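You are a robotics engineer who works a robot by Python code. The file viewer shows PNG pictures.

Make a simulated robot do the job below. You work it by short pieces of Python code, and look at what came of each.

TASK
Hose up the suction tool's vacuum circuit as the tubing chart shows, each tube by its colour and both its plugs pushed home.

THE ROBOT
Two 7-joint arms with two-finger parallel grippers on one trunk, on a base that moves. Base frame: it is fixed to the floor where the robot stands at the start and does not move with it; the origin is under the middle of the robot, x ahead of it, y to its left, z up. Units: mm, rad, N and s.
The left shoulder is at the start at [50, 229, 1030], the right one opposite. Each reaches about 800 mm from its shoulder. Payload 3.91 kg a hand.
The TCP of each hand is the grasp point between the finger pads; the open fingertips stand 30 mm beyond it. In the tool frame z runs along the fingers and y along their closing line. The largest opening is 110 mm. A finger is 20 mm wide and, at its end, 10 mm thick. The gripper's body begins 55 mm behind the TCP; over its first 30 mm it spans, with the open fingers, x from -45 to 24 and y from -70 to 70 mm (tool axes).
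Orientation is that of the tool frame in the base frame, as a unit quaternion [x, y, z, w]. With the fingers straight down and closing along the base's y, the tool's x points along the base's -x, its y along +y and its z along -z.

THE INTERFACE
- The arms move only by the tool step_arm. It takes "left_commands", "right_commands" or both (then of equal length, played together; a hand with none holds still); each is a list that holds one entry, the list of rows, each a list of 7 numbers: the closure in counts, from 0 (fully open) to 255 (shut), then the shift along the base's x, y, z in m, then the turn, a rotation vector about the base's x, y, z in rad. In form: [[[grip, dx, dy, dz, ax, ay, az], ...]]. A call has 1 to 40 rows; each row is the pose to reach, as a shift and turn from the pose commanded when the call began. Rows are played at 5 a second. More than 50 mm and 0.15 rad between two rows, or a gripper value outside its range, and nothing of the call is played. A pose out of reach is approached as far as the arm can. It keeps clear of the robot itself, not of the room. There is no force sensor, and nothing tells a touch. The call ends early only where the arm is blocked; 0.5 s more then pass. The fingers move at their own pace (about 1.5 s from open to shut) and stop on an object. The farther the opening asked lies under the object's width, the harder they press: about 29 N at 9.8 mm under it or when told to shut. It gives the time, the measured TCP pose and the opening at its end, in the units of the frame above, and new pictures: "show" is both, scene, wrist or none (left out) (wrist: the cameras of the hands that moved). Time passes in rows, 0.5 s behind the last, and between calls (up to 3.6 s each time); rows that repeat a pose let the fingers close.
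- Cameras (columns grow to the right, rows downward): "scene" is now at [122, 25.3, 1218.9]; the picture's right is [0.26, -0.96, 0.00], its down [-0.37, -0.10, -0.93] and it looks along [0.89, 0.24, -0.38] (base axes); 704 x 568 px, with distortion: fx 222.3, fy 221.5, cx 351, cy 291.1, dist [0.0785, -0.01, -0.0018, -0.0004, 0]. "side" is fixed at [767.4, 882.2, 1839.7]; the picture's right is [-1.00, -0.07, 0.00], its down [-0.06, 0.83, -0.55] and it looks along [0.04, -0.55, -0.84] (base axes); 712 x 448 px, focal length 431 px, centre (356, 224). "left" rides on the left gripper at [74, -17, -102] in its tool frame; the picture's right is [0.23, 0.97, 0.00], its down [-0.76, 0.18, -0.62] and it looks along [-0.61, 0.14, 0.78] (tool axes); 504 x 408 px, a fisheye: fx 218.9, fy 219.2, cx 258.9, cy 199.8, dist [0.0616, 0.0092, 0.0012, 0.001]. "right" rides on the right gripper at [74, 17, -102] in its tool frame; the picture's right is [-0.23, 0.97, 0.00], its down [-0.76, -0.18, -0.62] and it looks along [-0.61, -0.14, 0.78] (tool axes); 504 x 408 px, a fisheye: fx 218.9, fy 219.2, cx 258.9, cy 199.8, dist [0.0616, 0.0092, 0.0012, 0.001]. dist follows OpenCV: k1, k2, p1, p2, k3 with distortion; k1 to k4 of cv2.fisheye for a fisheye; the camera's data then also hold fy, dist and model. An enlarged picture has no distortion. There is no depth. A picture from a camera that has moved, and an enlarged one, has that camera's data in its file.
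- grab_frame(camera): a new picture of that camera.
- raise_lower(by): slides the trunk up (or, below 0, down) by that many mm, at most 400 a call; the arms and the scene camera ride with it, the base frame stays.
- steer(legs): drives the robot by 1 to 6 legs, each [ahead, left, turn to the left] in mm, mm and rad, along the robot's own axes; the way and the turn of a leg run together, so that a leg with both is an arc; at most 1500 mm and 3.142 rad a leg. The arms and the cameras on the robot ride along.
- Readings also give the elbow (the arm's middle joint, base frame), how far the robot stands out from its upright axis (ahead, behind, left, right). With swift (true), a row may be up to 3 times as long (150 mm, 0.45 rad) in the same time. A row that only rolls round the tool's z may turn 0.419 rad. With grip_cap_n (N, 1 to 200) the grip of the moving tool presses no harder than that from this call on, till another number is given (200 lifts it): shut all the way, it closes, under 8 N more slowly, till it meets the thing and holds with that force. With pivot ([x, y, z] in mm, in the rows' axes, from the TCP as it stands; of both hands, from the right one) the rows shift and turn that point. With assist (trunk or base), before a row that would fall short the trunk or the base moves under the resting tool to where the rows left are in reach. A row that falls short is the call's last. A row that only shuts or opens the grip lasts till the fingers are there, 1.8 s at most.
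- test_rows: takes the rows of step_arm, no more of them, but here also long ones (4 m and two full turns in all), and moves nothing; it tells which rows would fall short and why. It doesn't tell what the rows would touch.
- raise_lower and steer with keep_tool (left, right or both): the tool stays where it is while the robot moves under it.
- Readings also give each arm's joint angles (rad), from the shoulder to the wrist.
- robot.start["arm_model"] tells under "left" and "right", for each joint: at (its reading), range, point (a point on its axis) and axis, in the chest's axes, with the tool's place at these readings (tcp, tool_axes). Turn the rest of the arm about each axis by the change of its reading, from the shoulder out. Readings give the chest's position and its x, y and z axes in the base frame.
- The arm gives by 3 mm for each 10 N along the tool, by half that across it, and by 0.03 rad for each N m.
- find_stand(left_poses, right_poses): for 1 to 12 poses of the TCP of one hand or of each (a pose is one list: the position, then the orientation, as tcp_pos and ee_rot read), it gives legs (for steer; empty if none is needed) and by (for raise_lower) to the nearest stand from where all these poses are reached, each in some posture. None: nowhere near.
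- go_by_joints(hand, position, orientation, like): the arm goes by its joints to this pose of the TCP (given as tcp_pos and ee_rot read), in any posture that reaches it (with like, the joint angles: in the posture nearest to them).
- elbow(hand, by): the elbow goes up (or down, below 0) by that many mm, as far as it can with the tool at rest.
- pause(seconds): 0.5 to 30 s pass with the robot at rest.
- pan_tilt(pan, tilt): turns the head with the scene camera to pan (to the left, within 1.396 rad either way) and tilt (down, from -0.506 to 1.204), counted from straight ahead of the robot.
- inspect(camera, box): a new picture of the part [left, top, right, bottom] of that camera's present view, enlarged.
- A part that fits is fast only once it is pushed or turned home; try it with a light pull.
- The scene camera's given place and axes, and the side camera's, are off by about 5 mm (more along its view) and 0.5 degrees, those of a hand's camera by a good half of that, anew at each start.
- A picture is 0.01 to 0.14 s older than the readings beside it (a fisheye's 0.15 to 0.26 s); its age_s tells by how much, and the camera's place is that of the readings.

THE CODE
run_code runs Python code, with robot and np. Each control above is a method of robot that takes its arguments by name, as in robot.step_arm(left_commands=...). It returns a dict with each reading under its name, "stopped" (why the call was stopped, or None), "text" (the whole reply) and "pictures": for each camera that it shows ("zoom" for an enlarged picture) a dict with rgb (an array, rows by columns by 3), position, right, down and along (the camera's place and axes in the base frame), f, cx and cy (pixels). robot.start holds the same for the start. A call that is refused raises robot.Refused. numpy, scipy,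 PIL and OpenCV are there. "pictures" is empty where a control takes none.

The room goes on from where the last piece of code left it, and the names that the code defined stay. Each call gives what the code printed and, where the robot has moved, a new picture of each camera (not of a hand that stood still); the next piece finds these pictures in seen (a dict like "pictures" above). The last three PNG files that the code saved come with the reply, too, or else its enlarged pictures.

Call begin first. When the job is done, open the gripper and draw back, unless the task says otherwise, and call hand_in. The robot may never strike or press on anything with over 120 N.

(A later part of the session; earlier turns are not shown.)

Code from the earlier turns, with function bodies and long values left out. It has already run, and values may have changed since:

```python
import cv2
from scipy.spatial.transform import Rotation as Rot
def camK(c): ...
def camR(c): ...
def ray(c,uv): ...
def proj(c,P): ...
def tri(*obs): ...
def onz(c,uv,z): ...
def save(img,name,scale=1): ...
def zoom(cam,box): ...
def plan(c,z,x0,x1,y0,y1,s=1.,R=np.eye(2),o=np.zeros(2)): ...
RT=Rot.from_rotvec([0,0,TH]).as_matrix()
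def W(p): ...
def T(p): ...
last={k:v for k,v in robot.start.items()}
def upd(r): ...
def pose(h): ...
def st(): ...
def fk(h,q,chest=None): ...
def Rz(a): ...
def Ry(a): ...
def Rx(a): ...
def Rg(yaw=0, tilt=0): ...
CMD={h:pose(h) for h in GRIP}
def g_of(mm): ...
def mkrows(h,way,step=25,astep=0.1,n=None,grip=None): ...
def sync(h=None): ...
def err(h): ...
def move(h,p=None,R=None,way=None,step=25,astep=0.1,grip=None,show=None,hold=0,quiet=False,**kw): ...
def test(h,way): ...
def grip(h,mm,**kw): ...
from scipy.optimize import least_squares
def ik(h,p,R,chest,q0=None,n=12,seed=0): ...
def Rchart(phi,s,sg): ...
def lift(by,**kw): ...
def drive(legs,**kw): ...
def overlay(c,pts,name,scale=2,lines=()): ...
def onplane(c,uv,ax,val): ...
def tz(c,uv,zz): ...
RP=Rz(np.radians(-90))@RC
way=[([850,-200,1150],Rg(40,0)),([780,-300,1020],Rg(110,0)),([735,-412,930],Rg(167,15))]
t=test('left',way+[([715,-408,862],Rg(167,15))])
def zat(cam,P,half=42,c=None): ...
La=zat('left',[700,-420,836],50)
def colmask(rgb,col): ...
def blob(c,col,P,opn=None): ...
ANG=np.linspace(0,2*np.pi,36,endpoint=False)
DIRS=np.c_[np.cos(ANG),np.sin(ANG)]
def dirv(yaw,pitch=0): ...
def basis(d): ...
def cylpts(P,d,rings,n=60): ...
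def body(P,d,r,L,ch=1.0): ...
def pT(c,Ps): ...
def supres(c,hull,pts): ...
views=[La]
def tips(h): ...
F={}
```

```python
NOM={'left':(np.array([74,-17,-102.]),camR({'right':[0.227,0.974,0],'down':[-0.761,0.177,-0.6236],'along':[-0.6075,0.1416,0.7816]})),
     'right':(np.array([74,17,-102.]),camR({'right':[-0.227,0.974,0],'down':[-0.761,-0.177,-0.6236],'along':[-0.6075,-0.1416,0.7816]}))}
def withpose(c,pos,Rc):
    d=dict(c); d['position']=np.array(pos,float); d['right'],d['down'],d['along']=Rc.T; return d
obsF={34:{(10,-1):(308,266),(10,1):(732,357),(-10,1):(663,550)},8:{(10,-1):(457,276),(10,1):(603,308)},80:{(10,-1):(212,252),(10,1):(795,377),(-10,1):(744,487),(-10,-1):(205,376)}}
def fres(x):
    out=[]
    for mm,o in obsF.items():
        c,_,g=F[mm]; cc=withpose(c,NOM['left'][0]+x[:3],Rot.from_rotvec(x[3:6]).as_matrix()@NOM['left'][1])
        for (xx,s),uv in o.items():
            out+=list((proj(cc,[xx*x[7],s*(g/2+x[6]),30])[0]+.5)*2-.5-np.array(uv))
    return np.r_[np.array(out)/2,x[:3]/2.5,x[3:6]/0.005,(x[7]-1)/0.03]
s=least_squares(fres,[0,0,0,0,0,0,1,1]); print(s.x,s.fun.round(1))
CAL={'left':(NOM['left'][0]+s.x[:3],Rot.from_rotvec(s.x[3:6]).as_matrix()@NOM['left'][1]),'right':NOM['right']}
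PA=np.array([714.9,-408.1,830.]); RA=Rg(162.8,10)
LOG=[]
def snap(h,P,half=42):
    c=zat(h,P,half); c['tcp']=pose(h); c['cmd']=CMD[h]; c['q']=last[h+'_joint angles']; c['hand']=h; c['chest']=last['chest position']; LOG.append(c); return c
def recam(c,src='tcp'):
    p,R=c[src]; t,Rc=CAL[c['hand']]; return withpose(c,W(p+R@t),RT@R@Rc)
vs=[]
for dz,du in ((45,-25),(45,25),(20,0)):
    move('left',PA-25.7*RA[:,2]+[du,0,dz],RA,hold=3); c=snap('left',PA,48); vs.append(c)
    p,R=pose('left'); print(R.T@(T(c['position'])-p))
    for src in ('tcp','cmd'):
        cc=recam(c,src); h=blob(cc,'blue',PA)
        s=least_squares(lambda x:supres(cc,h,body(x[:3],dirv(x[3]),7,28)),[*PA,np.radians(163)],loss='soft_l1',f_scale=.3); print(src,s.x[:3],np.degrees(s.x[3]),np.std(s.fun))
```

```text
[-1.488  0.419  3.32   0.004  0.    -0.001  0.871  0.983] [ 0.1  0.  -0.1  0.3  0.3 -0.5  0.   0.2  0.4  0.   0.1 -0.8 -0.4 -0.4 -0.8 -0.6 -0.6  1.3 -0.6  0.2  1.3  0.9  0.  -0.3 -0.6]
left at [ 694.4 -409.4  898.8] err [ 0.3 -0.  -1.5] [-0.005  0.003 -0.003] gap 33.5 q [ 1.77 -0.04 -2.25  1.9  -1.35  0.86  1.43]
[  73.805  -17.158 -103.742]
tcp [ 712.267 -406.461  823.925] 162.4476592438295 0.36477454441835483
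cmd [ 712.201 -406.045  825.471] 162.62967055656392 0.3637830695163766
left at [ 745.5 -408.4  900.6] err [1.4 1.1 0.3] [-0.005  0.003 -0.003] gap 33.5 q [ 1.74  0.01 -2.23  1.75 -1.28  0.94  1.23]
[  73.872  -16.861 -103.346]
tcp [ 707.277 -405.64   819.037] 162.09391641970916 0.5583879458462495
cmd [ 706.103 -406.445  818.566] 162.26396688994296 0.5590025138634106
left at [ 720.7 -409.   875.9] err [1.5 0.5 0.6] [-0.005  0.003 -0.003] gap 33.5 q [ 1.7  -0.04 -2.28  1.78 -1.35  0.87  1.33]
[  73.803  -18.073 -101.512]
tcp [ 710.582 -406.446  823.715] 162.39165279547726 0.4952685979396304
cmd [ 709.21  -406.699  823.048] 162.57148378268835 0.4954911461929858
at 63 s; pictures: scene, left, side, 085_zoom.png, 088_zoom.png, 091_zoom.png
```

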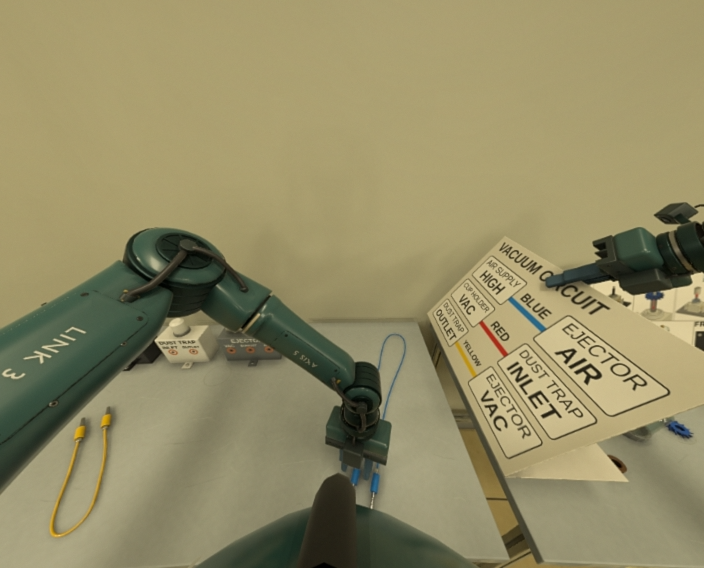

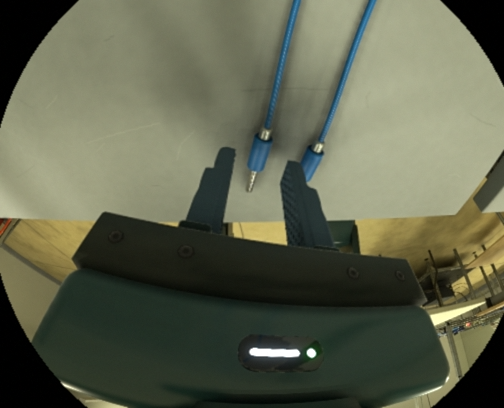

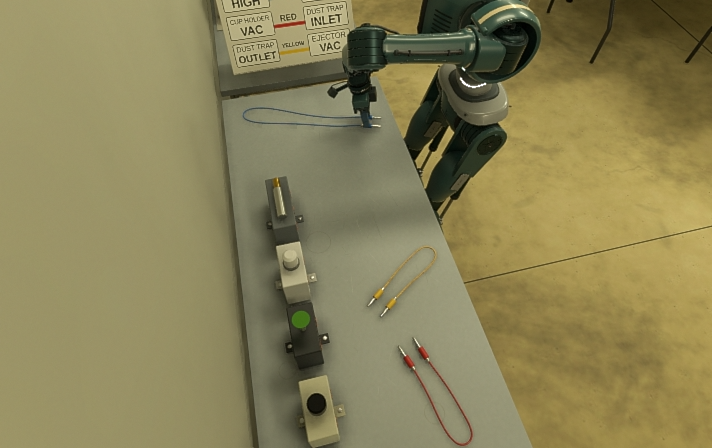

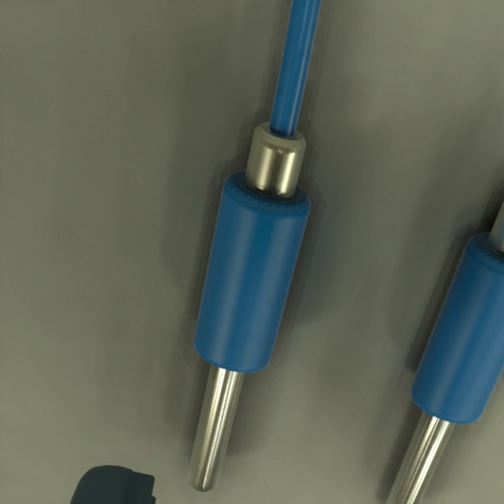

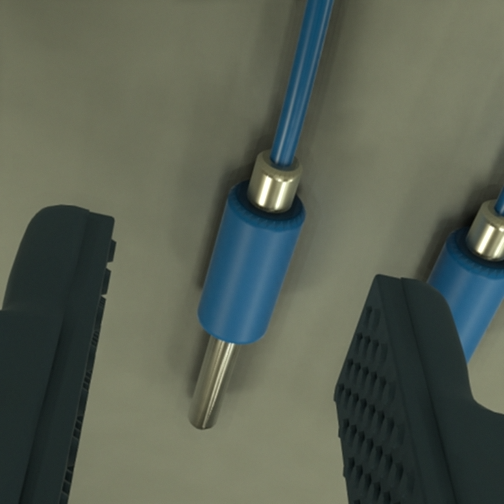

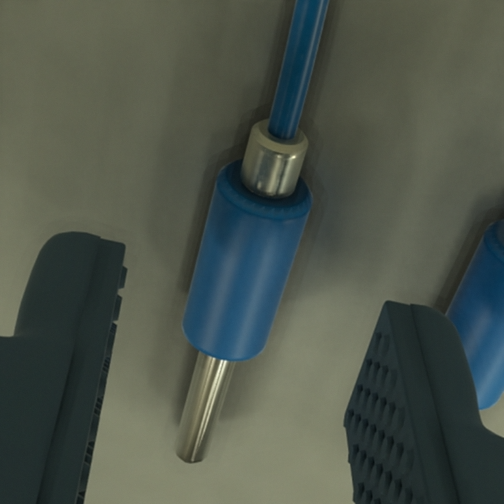

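```python
def colmask(rgb,col):
    f=cv2.GaussianBlur(rgb.astype(np.float32),(0,0),0.8); r,g,b=f[...,0],f[...,1],f[...,2]; s=r+g+b+20
    if col=='blue': m=((b-r)/s>0.11)&(b>0.8*g)
    if col=='red': m=((r-g)/s>0.2)
    if col=='yellow': m=((r-b)/s>0.3)
    return m.astype(np.uint8)
def drawfit(c,hull,pts,scale=2):
    im=cv2.resize(c['rgb'],None,fx=scale,fy=scale,interpolation=cv2.INTER_CUBIC)
    if hull is not None: cv2.polylines(im,[np.round((hull+.5)*scale-.5).astype(np.int32)],True,(255,255,0),1)
    for P in pts:
        h2=cv2.convexHull(pT(c,P).astype(np.float32)).reshape(-1,2)
        cv2.polylines(im,[np.round((h2+.5)*scale-.5).astype(np.int32)],True,(255,0,255),1)
    return im
cs=[recam(c) for c in vs]+views
hs=[blob(c,'blue',PA) for c in cs]
def f(x):
    out=[]
    for i,(c,h) in enumerate(zip(cs,hs)):
        o=x[8+3*i:11+3*i]; out+=[supres(c,h,body(x[:3]+o,dirv(x[3],x[4]),x[5],x[6],x[7]))/0.3,o/1.0]
    return np.concatenate(out)
s=least_squares(f,[*PA,np.radians(163),0,7,28,1]+[0]*3*len(cs),loss='soft_l1'); x=s.x
print(x[:3],np.degrees(x[3:5]),x[5:8],np.std(s.fun)*.3); print(x[8:].reshape(-1,3))
save(np.hstack([drawfit(cs[i],hs[i],[body(x[:3]+x[8+3*i:11+3*i],dirv(x[3],x[4]),*x[5:8])])[150:850,300:720] for i in range(3)]),'o.png')
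```

```text
[ 714.79  -407.589  829.58 ] [162.559  -0.414] [ 6.781 26.691  0.116] 0.2739922528562635
[[-0.829  0.794 -2.082]
 [-0.953  1.266 -2.881]
 [-0.622  0.645 -1.501]
 [ 0.354 -1.113  0.702]
 [ 1.462 -0.439  0.533]
 [ 0.796 -0.955  0.956]
 [ 0.075 -0.113  2.813]]
at 63 s; pictures: o.png
```

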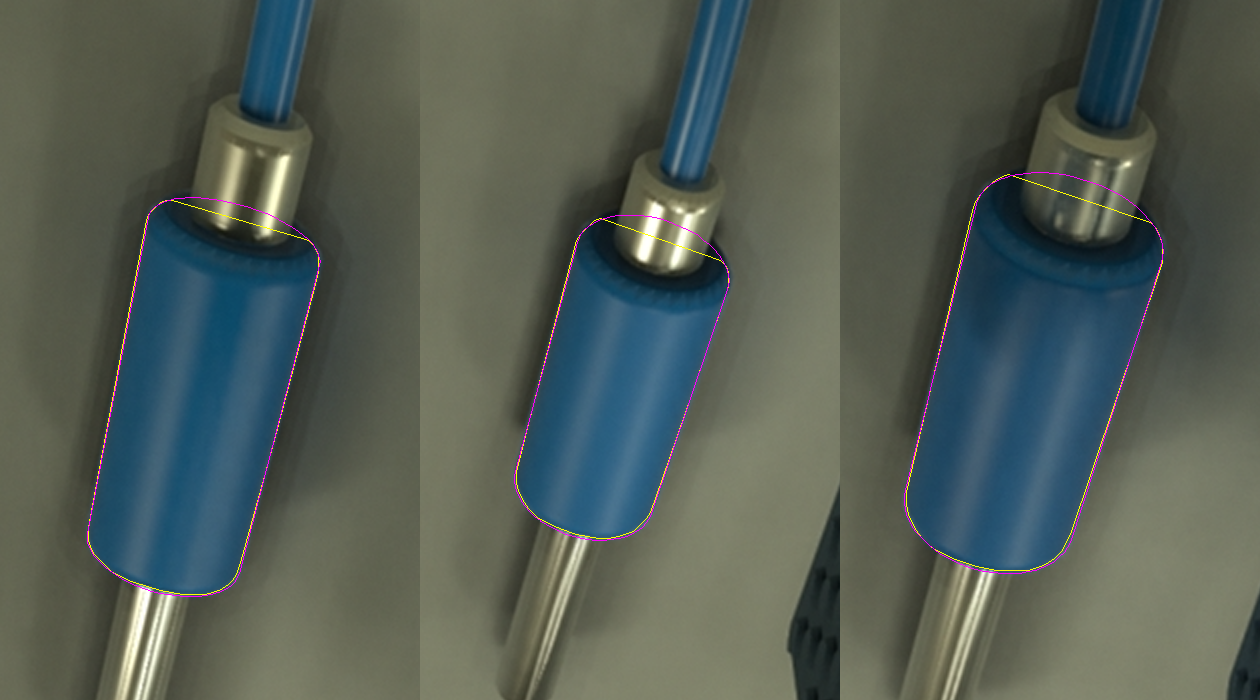

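```python
def toolof(c,h):
    R=camR(c)@NOM[h][1].T; return T(c['position']-R@NOM[h][0]), RT.T@R
def recam(c,src='avg',h=None):
    h=h or c['hand']
    if src=='cam' or 'tcp' not in c: p,R=toolof(c,h)
    elif src=='avg':
        p1,R=toolof(c,h); p=(p1+c['tcp'][0])/2
    else: p,R=c[src]
    t,Rc=CAL[h]; d=withpose(c,W(p+R@t),RT@R@Rc); d['tool']=(p,R); return d
def wts(c,P,d,cut=40):
    a=pT(c,[P,P-10*d]); t=a[1]-a[0]; t/=np.linalg.norm(t); return (DIRS@t<np.cos(np.radians(cut))).astype(float)
for src in ('tcp','cam','avg'):
    cs=[recam(c,src) for c in vs]+[recam(c,'cam','left') for c in views]
    ws=[wts(c,PA,dirv(np.radians(163))) for c in cs]
    def f(x):
        out=[]
        for i,(c,h) in enumerate(zip(cs,hs)):
            o=x[8+3*i:11+3*i]; out+=[ws[i]*supres(c,h,body(x[:3]+o,dirv(x[3],x[4]),x[5],x[6],x[7]))/0.15,o/1.0]
        return np.concatenate(out)
    s=least_squares(f,[*PA,np.radians(163),0,7,28,1]+[0]*3*len(cs),loss='soft_l1'); x=s.x
    print(src,x[:3],np.degrees(x[3:5]),x[5:8],np.std(s.fun)*.15); print(x[8:].reshape(-1,3).T)
```

```text
tcp [ 713.583 -407.112  827.083] [162.533  -0.155] [ 6.782 27.252  0.313] 0.060642303489711814
[[ 0.167  0.118  0.258 -0.398  0.409 -0.197 -0.371]
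 [ 0.342  0.753  0.178 -0.758 -0.178 -0.517  0.14 ]
 [-0.289 -0.793  0.387  0.406 -0.497  0.622  0.078]]
cam [ 713.693 -407.156  827.528] [162.583  -0.055] [ 6.777 27.245  0.326] 0.061234355175975225
[[ 0.371  0.101  0.208 -0.391  0.382 -0.237 -0.455]
 [ 0.255 -0.022  1.144 -0.726 -0.098 -0.531  0.178]
 [ 0.871 -0.08  -0.238  0.13  -0.772  0.319 -0.169]]
avg [ 713.653 -407.127  827.332] [162.584  -0.065] [ 6.778 27.254  0.326] 0.06027230393660009
[[ 0.296  0.118  0.215 -0.396  0.396 -0.226 -0.424]
 [ 0.29   0.242  0.656 -0.751 -0.139 -0.537  0.151]
 [ 0.272 -0.48   0.076  0.261 -0.63   0.458 -0.042]]
at 63 s; pictures: none, as the robot has not moved
```

```python
BR,BL,BC=6.78,27.25,0.33
def fitplug(c,col,P,yaw,pitch=0,free=(0,1,2,3),src='avg',name=None,prior=None):
    cc=recam(c,src); h=blob(cc,col,P); x0=np.array([*P,np.radians(yaw),np.radians(pitch)],float); w=wts(cc,np.array(P,float),dirv(x0[3],x0[4])); free=list(free)
    def full(y): x=x0.copy(); x[free]=y; return x
    def f(y):
        x=full(y); return w*supres(cc,h,body(x[:3],dirv(x[3],x[4]),BR,BL,BC))
    s=least_squares(f,x0[free],loss='soft_l1',f_scale=.12); x=full(s.x)
    if name: save(drawfit(cc,h,[body(x[:3],dirv(x[3],x[4]),BR,BL,BC)]),name)
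    p,R=cc['tool']; print(col,'P',x[:3].round(1),'yaw/pitch',np.degrees(x[3:]).round(1),'res',round(float(np.std(s.fun)),3),'in tool',(R.T@(x[:3]-p)).round(1))
    return x[:3],np.degrees(x[3]),np.degrees(x[4])
PA=np.array([713.7,-407.1,827.3]); RA=Rg(162.6,10)
move('left',PA-26.5*RA[:,2]+[0,0,5],RA,step=6,hold=2,grip=g_of(28))
c=snap('left',PA,48); fitplug(c,'blue',PA,162.6)
move('left',PA-26.5*RA[:,2],RA,step=2,hold=2)
c=snap('left',PA,48); fitplug(c,'blue',PA,162.6)
move('left',grip=255,hold=2)
c=snap('left',PA,48)
```

```text
left at [ 717.7 -408.9  859.3] err [-0.3 -0.4  0.9] [ 0.004  0.005 -0.001] gap 27.5 q [ 1.66 -0.06 -2.3   1.75 -1.37  0.86  1.34]
blue P [ 713.8 -407.   827.8] yaw/pitch [162.8   0. ] res 0.094 in tool [ 1.2 -0.6 32.7]
left at [ 718.7 -408.5  854.2] err [ 0.6 -0.1  0.8] [ 0.004  0.005 -0.001] gap 27.5 q [ 1.65 -0.06 -2.31  1.74 -1.38  0.86  1.33]
blue P [ 714.2 -406.9  827.5] yaw/pitch [162.9   0. ] res 0.095 in tool [-0.2 -0.7 28.2]
left at [ 718.8 -408.6  854.1] err [ 0.7 -0.1  0.7] [ 0.004  0.005 -0.001] gap 12.7 q [ 1.65 -0.06 -2.31  1.74 -1.38  0.86  1.33]
at 66 s; pictures: scene, left, side, 095_zoom.png, 098_zoom.png, 101_zoom.png
```

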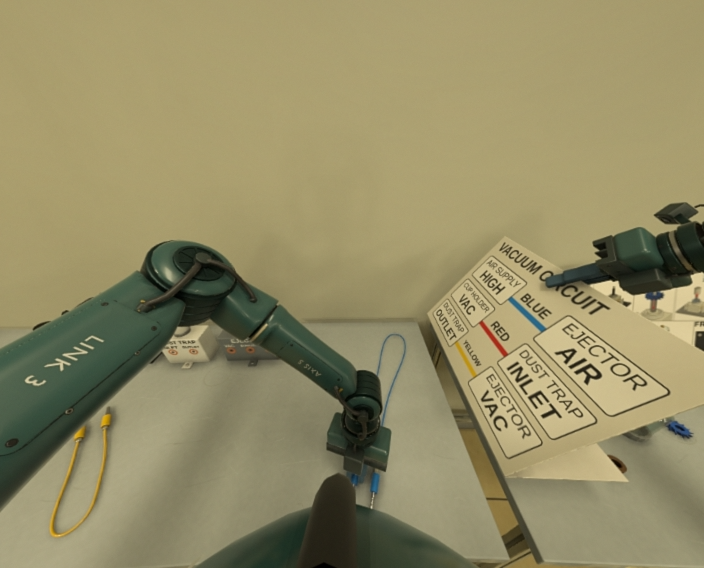

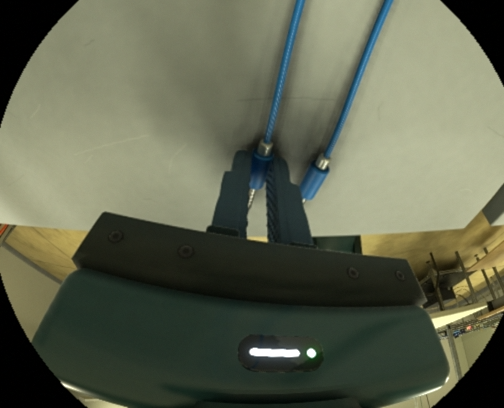

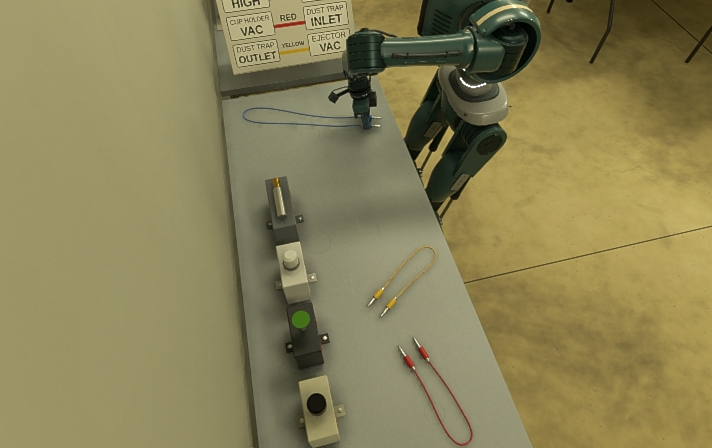

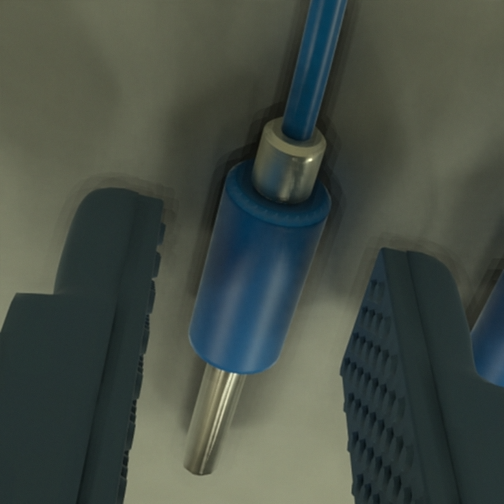

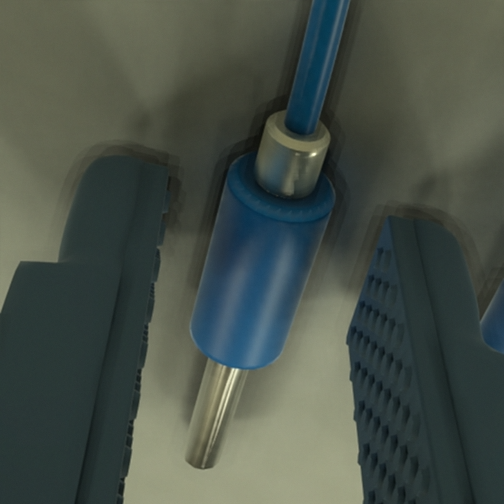

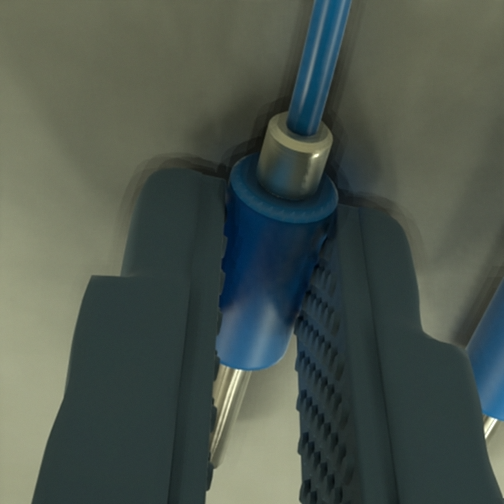

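```python
def tp(P,yaw,tilt=10,d=28): 
    R=Rg(yaw,tilt); return (np.array(P,float)-d*R[:,2],R)
way=[tp([712,-405,850],162.6),tp([715,-340,860],125),tp([770,-220,865],90),tp([830,-80,865],80)]
t=test('left',way); print(t)
if 'short' not in t: move('left',way=way,step=15)
```

```text
every row is in reach
left at [831.1 -84.3 894.7] err [1.9 0.5 2.1] [-0.003  0.001  0.002] gap 12.7 q [ 1.64  0.99 -2.16  1.9  -1.86  1.18 -0.74]
at 72 s; pictures: scene, left, side
```

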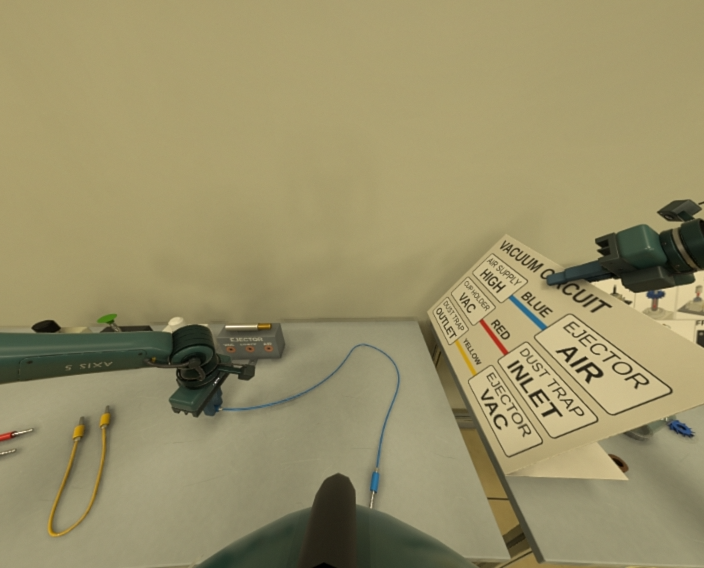

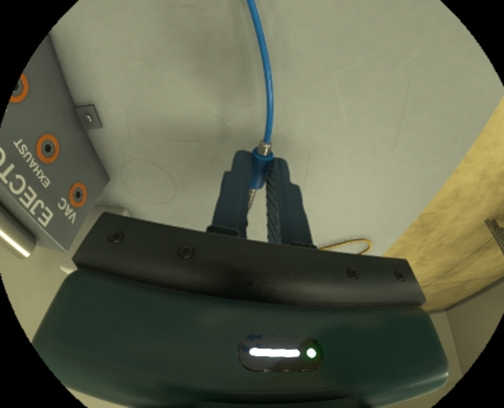

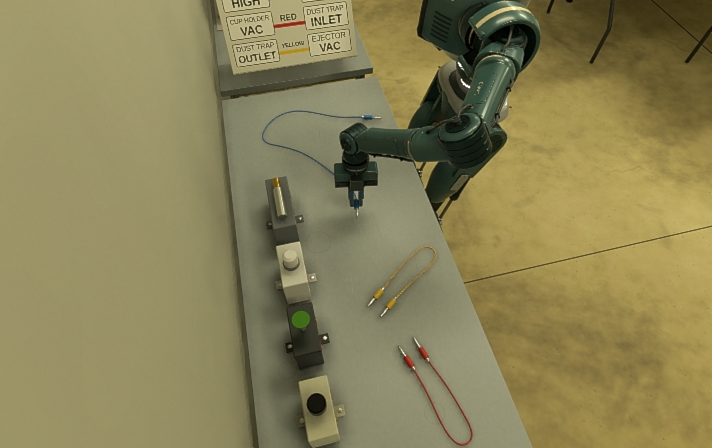

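```python
way=[tp([850,30,860],80),tp([865,110,845],70)]
t=test('left',way); print(t)
if 'short' not in t: move('left',way=way,step=15)
st()
```

```text
every row is in reach
left at [863.8 102.3 873.2] err [ 0.5 -3.1  0.6] [ 0.002 -0.002  0.   ] gap 12.7 q [ 1.58  1.2  -2.15  1.46 -1.71  0.99 -1.55]
left [863.8 102.3 873.2] z [ 0.061  0.165 -0.984] y [-0.94   0.342 -0.001] gap 12.7 q [ 1.58  1.2  -2.15  1.46 -1.71  0.99 -1.55] elb [ 603.  115. 1224.]
right [ 901.1 -799.9 1170.1] z [ 0.573  0.415 -0.707] y [ 0.005 -0.864 -0.503] gap 2.8 q [ 2.    1.51 -1.8   1.76 -1.2   1.04  0.35] elb [ 503. -930. 1244.]
chest [ 419.9 -394.3 1232.2] hd 0.3035 out [510.0, 295.0, 573.0, 592.0] t 75.8
at 76 s; pictures: scene, left, side
```

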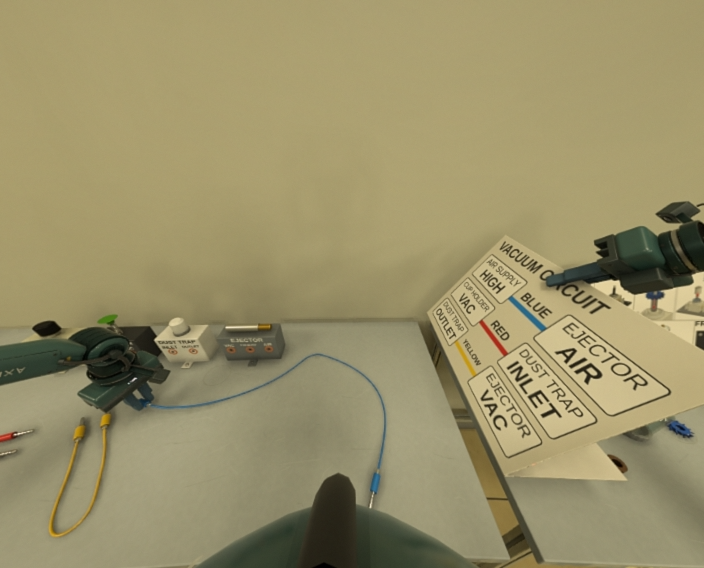

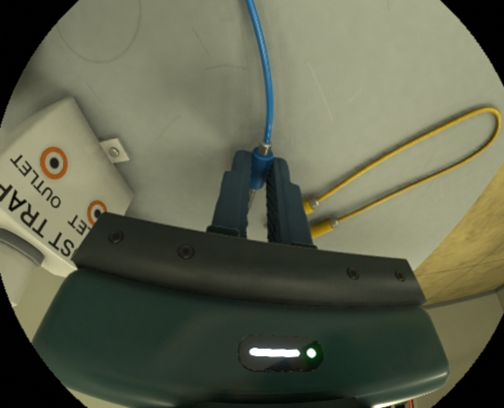

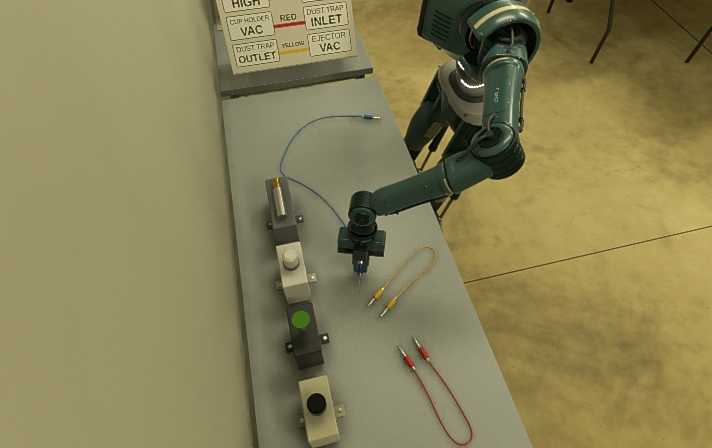

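```python
move('left',*tp([865,100,829],62),step=5,hold=1)
grip('left',30)
move('left',CMD['left'][0]+[0,0,70],step=15)
PB=np.array([701.7,-445.4,827.3]); RB=Rg(162.6,10)
way=[([800,-150,940],Rg(100,10)),(PB-26.5*RB[:,2]+[0,0,60],RB),(PB-26.5*RB[:,2]+[0,0,20],RB)]
print(test('left',way+[tp([690,-400,850],200),tp([680,-300,850],260)]))
move('left',way=way,hold=3,grip=g_of(30))
c=snap('left',PB,48); PB,yB,_=fitplug(c,'blue',PB,162.6)
```

```text
left at [863.8  94.7 857.6] err [ 1.1 -1.   1. ] [-0.001  0.002  0.001] gap 12.7 q [ 1.54  1.18 -2.16  1.47 -1.73  0.93 -1.65]
left at [864.   94.5 857.7] err [ 1.3 -1.2  1.1] [-0.001  0.002  0.001] gap 29.5 q [ 1.54  1.18 -2.16  1.47 -1.73  0.93 -1.65]
left at [862.9  95.  926.9] err [ 0.2 -0.7  0.3] [ 0.    -0.    -0.001] gap 29.5 q [ 1.68  1.29 -2.09  1.59 -1.74  1.13 -1.68]
every row is in reach
left at [ 705.9 -445.4  874.1] err [-0.2  1.4  0.7] [-0.001  0.002 -0.004] gap 29.5 q [ 1.31  0.06 -1.88  1.72 -1.7   1.33  1.4 ]
Traceback (most recent call last):
  File "code26", line 9, in <module>
    c=snap('left',PB,48); PB,yB,_=fitplug(c,'blue',PB,162.6)
                                  ~~~~~~~^^^^^^^^^^^^^^^^^^^
  File "code23", line 4, in fitplug
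    cc=recam(c,src); h=blob(cc,col,P); x0=np.array([*P,np.radians(yaw),np.radians(pitch)],float); w=wts(cc,np.array(P,float),dirv(x0[3],x0[4])); free=list(free)
                       ~~~~^^^^^^^^^^
  File "code18", line 15, in blob
    i=min(ids,key=lambda i:np.linalg.norm(cen[i]-u))
ValueError: min() iterable argument is empty
at 86 s; pictures: scene, left, side, 115_zoom.png
```

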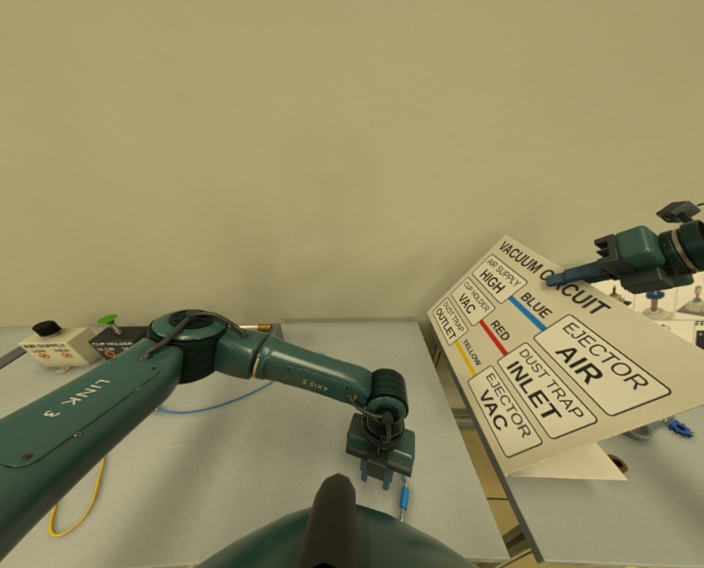

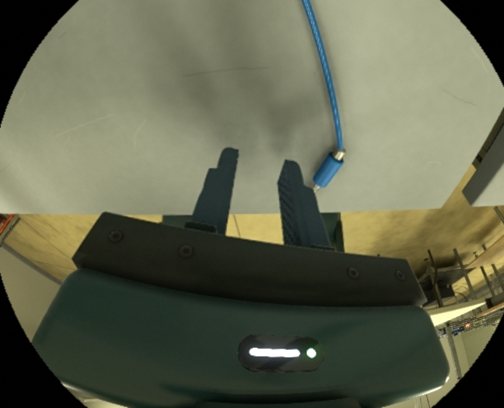

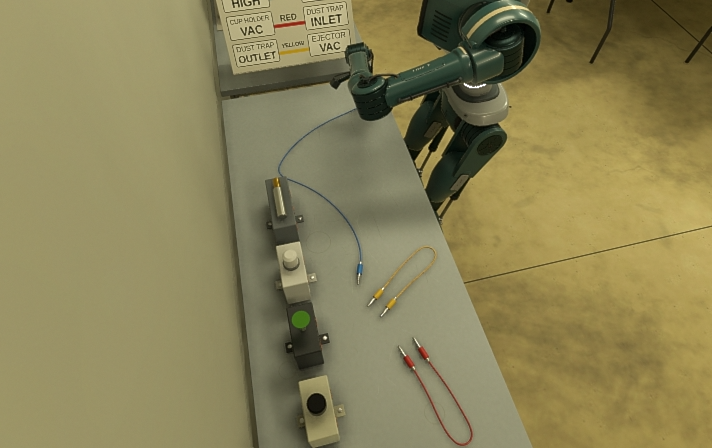

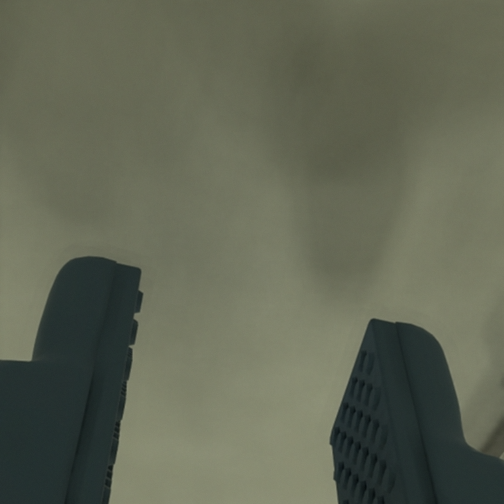

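```python
ZP=827.3
c=seen['left']; a=tz(c,(338,156),ZP); b=tz(c,(316,188),ZP); PB=tz(c,(329,169),ZP); yB=np.degrees(np.arctan2(*(b-a)[[1,0]]))%360
print(PB,yB)
def hover(h,P,yaw,tilt,dz,d=26.5,dx=0,**kw):
    R=Rg(yaw,tilt); return move(h,np.array(P)+dx*dirv(np.radians(yaw))-d*R[:,2]+[0,0,dz],R,hold=3,**kw)
hover('left',PB,yB,10,22,step=12)
c=snap('left',PB,48); PB,yB,_=fitplug(c,'blue',PB,yB)
```

```text
[ 679.9 -499.8  827.3] 158.05760708875331
left at [ 683.8 -500.8  875.7] err [-0.4  0.7  0.3] [0.003 0.003 0.   ] gap 29.5 q [ 1.28 -0.13 -1.87  1.58 -1.69  1.36  1.38]
blue P [ 680.1 -497.3  827.6] yaw/pitch [157.9   0. ] res 0.065 in tool [ 3.7 -2.4 48.5]
at 87 s; pictures: scene, left, side, 119_zoom.png
```

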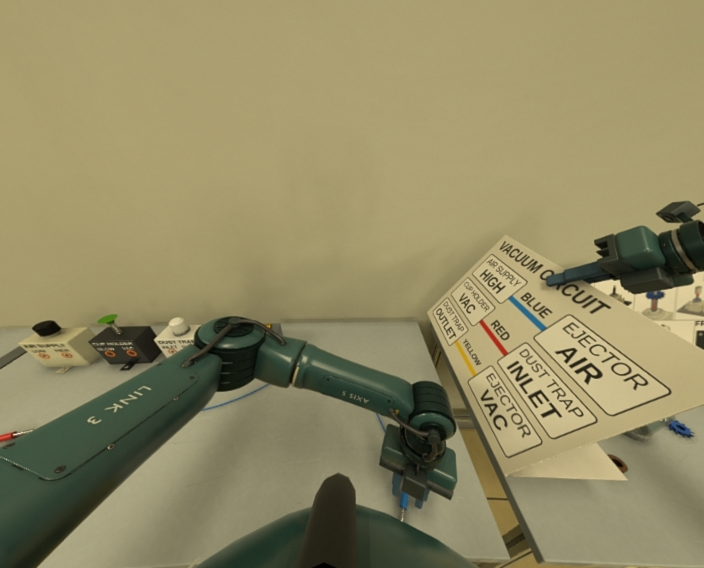

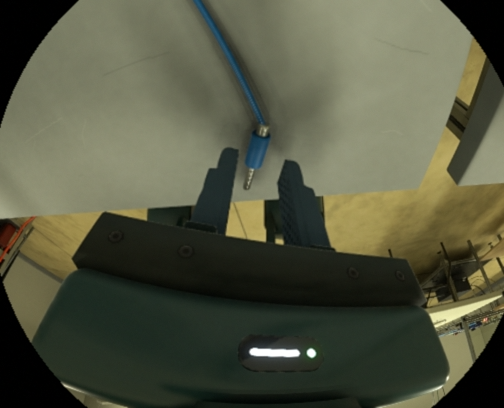

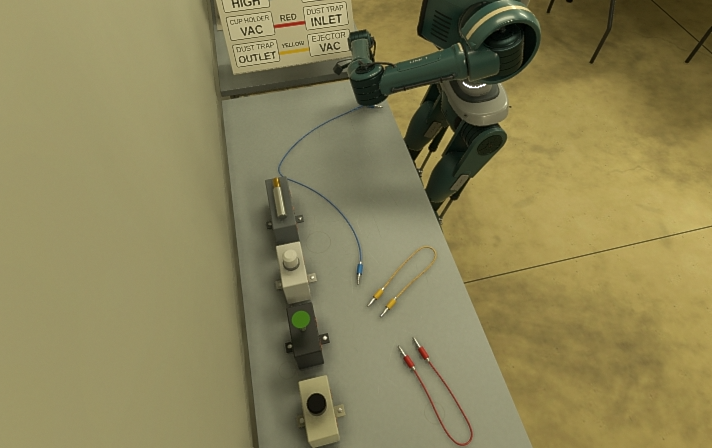

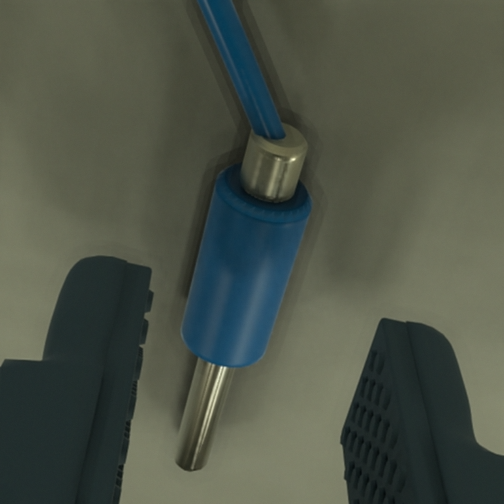

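```python
hover('left',PB,yB,10,-1,step=6)
move('left',grip=255,hold=2)
way=[tp([685,-497,850],165),tp([700,-380,855],180),tp([710,-230,850],150),tp([715,-200,840],140)]
print(test('left',way)); move('left',way=way,step=15)
```

```text
left at [ 685.  -498.1  853.9] err [0.6 0.9 1.2] [ 0.002  0.001 -0.002] gap 29.5 q [ 1.25 -0.13 -1.9   1.54 -1.72  1.33  1.35]
left at [ 685.  -498.3  853.8] err [0.7 0.7 1.1] [ 0.002  0.001 -0.002] gap 12.5 q [ 1.25 -0.13 -1.9   1.54 -1.72  1.33  1.35]
every row is in reach
left at [ 719.5 -203.8  868.4] err [ 0.8 -0.7  0.8] [0.001 0.    0.004] gap 12.5 q [ 1.45  0.78 -2.1   2.12 -1.88  1.23  0.74]
at 95 s; pictures: scene, left, side
```

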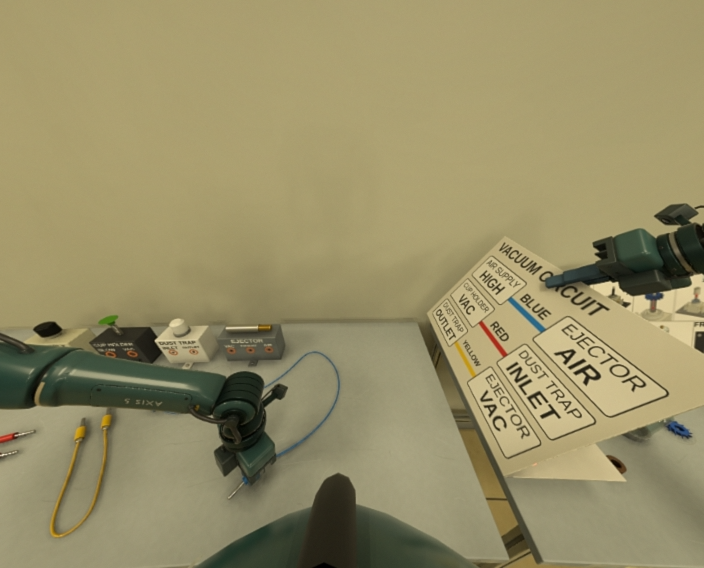

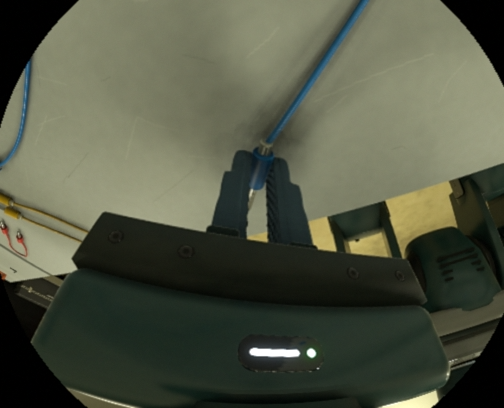

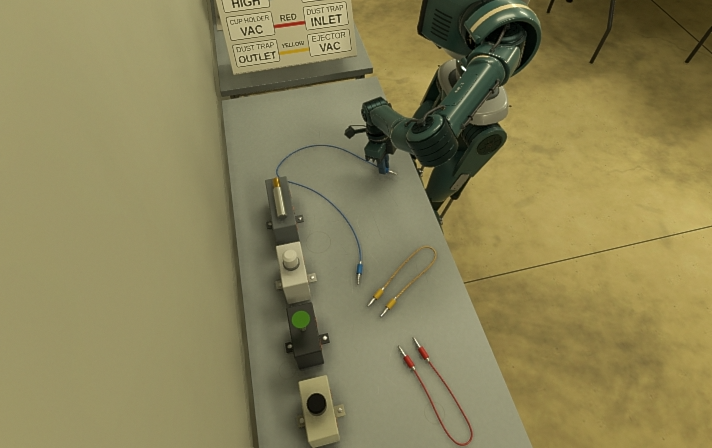

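```python
way=[tp([735,-120,845],100),tp([760,-20,845],70),tp([760,-25,829],65)]
print(test('left',way)); move('left',way=way,step=12)
grip('left',24); grip('left',40)
move('left',way=[(CMD['left'][0]+[0,0,60],None),([780,0,1000],Rg(30,10))],step=20)
```

```text
every row is in reach
left at [758.6 -29.4 857.7] err [0.7 0.  1.1] [ 0.001 -0.001 -0.001] gap 12.5 q [ 1.52  1.27 -2.21  2.06 -2.13  1.08 -1.  ]
left at [758.8 -29.5 857.7] err [ 0.8 -0.1  1.1] [ 0.001 -0.001 -0.001] gap 23.8 q [ 1.52  1.27 -2.2   2.06 -2.13  1.08 -1.  ]
left at [758.9 -29.7 857.6] err [ 1.  -0.3  1. ] [ 0.001 -0.001 -0.001] gap 40.0 q [ 1.52  1.27 -2.2   2.06 -2.13  1.08 -1.  ]
left at [ 781.6    1.9 1002.8] err [1.6 1.9 2.8] [-0.004 -0.003 -0.003] gap 40.0 q [ 1.8   1.55 -1.95  2.17 -1.82  1.36 -1.96]
at 103 s; pictures: scene, left, side
```

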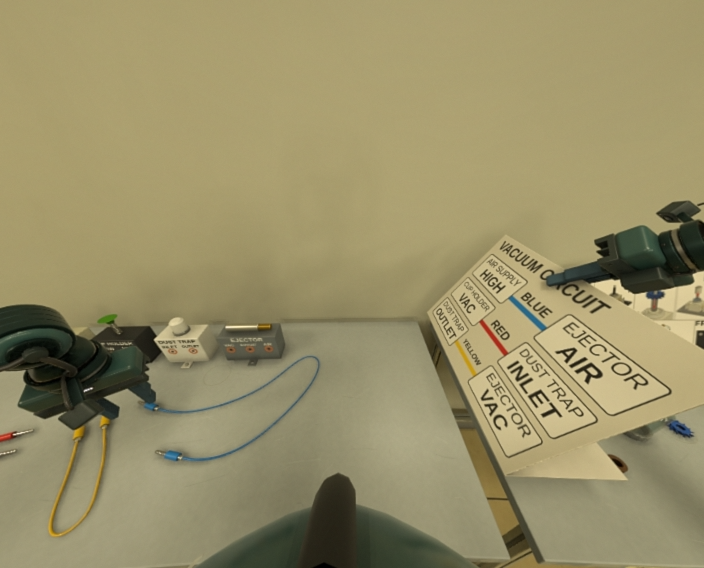

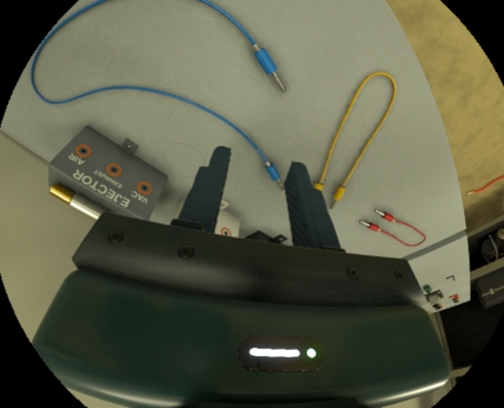

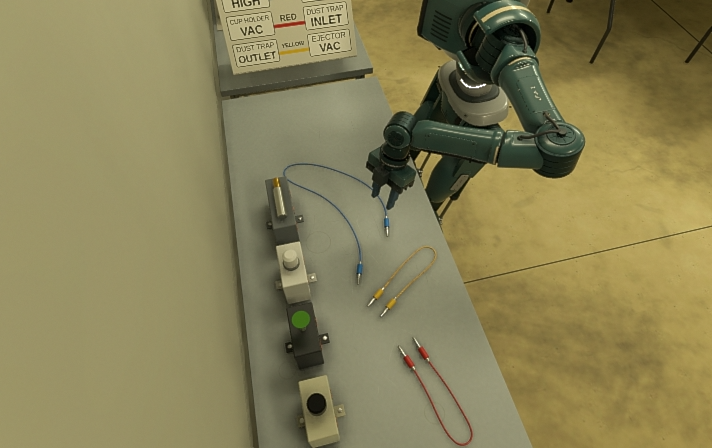

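```python
move('right',[910,-592,1140],RP,step=15)
move('right',[910,-592,1084],RP,step=8,hold=2)
za_=zoom('side',[230,30,400,140])
move('right',[910,-592,1077.5],RP,step=2,hold=2)
zb_=zoom('side',[230,30,400,140])
```

```text
right at [ 911.4 -591.4 1137.1] err [ 1.4  0.6 -2.9] [0.003 0.001 0.005] gap 2.8 q [ 1.94  1.14 -1.87  2.09 -1.72  0.78  1.22]
right at [ 910.3 -593.3 1083.4] err [ 0.3 -1.3 -0.6] [-0.002  0.005  0.004] gap 2.8 q [ 1.81  1.14 -1.91  2.1  -1.88  0.69  1.27]
right at [ 912.1 -593.7 1077.7] err [ 2.1 -1.7  0.2] [0.    0.002 0.002] gap 2.8 q [ 1.8   1.14 -1.91  2.1  -1.9   0.68  1.29]
at 110 s; pictures: scene, right, side, 134_zoom.png, 136_zoom.png
```

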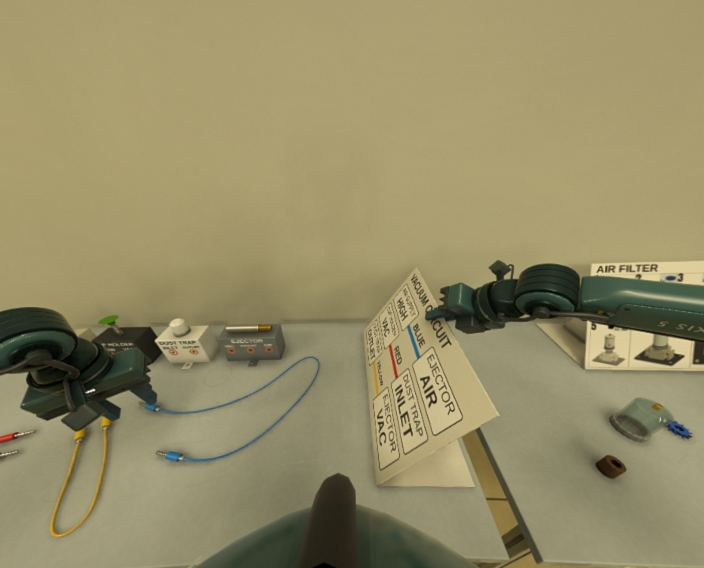

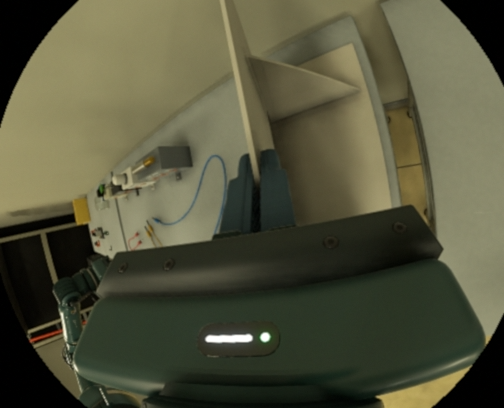

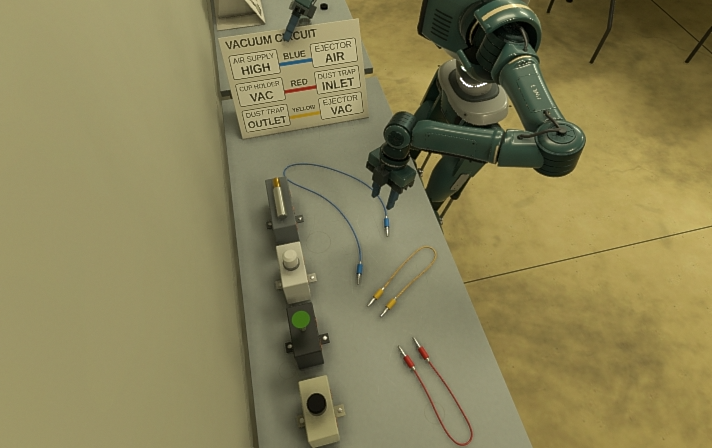

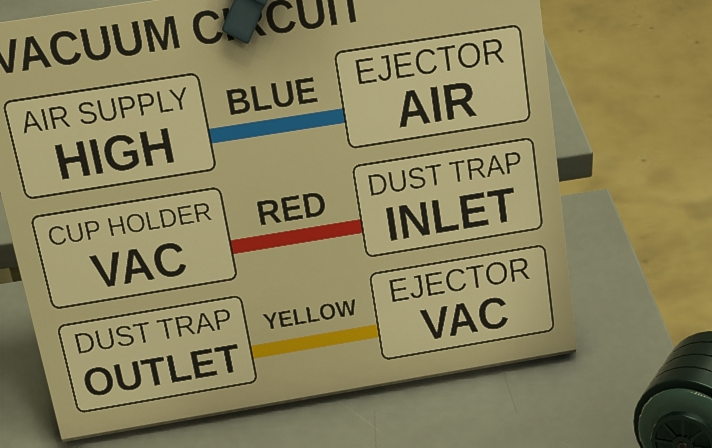

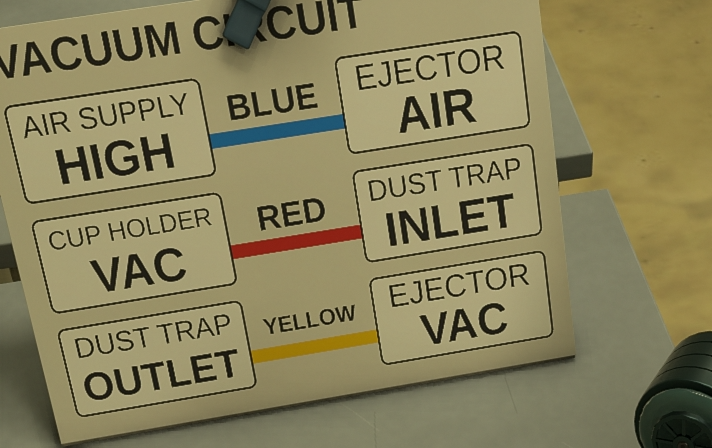

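```python
move('right',[910,-592,1076],RP,step=2,hold=1)
PARK=(CMD['right'][0].copy(),RP.copy())
grip('right',6); grip('right',14); grip('right',50)
zc_=zoom('side',[230,30,400,140])
move('right',PARK[0]-90*RP[:,2],RP,step=15)
move('right',CMD['right'][0]+[0,0,60],RP,step=20)
st()
```

```text
right at [ 912.1 -593.7 1077.6] err [ 2.1 -1.7  1.6] [0.001 0.002 0.005] gap 2.8 q [ 1.8   1.14 -1.91  2.09 -1.9   0.68  1.28]
right at [ 911.6 -591.7 1075.6] err [ 1.6  0.3 -0.4] [ 0.001 -0.     0.004] gap 5.6 q [ 1.79  1.14 -1.92  2.1  -1.92  0.67  1.3 ]
right at [ 911.6 -591.7 1075.5] err [ 1.6  0.3 -0.5] [ 0.001 -0.     0.004] gap 13.8 q [ 1.79  1.14 -1.92  2.1  -1.92  0.67  1.3 ]
right at [ 911.6 -591.7 1075.5] err [ 1.6  0.3 -0.5] [ 0.001 -0.     0.004] gap 49.7 q [ 1.79  1.14 -1.92  2.1  -1.92  0.67  1.3 ]
right at [ 856.1 -629.7 1139.5] err [-2.2 -0.8 -0.3] [-0.001  0.     0.004] gap 49.7 q [ 1.93  1.38 -1.81  2.26 -1.67  0.86  1.12]
right at [ 856.5 -628.5 1200.4] err [-1.8  0.4  0.6] [ 0.001 -0.     0.004] gap 49.7 q [ 2.09  1.34 -1.77  2.21 -1.5   0.99  1.09]
left [ 781.3    0.9 1001.5] z [ 0.153  0.084 -0.985] y [-0.5    0.866 -0.004] gap 40.0 q [ 1.79  1.55 -1.96  2.17 -1.83  1.35 -1.96] elb [ 501.  142. 1230.]
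right [ 856.5 -628.5 1200.4] z [ 0.572  0.413 -0.709] y [ 0.004 -0.866 -0.501] gap 49.7 q [ 2.09  1.34 -1.77  2.21 -1.5   0.99  1.09] elb [ 545. -923. 1276.]
chest [ 420.6 -394.  1236.6] hd 0.3035 out [465.0, 295.0, 600.0, 590.0] t 116.3
at 116 s; pictures: scene, right, side, 142_zoom.png
```

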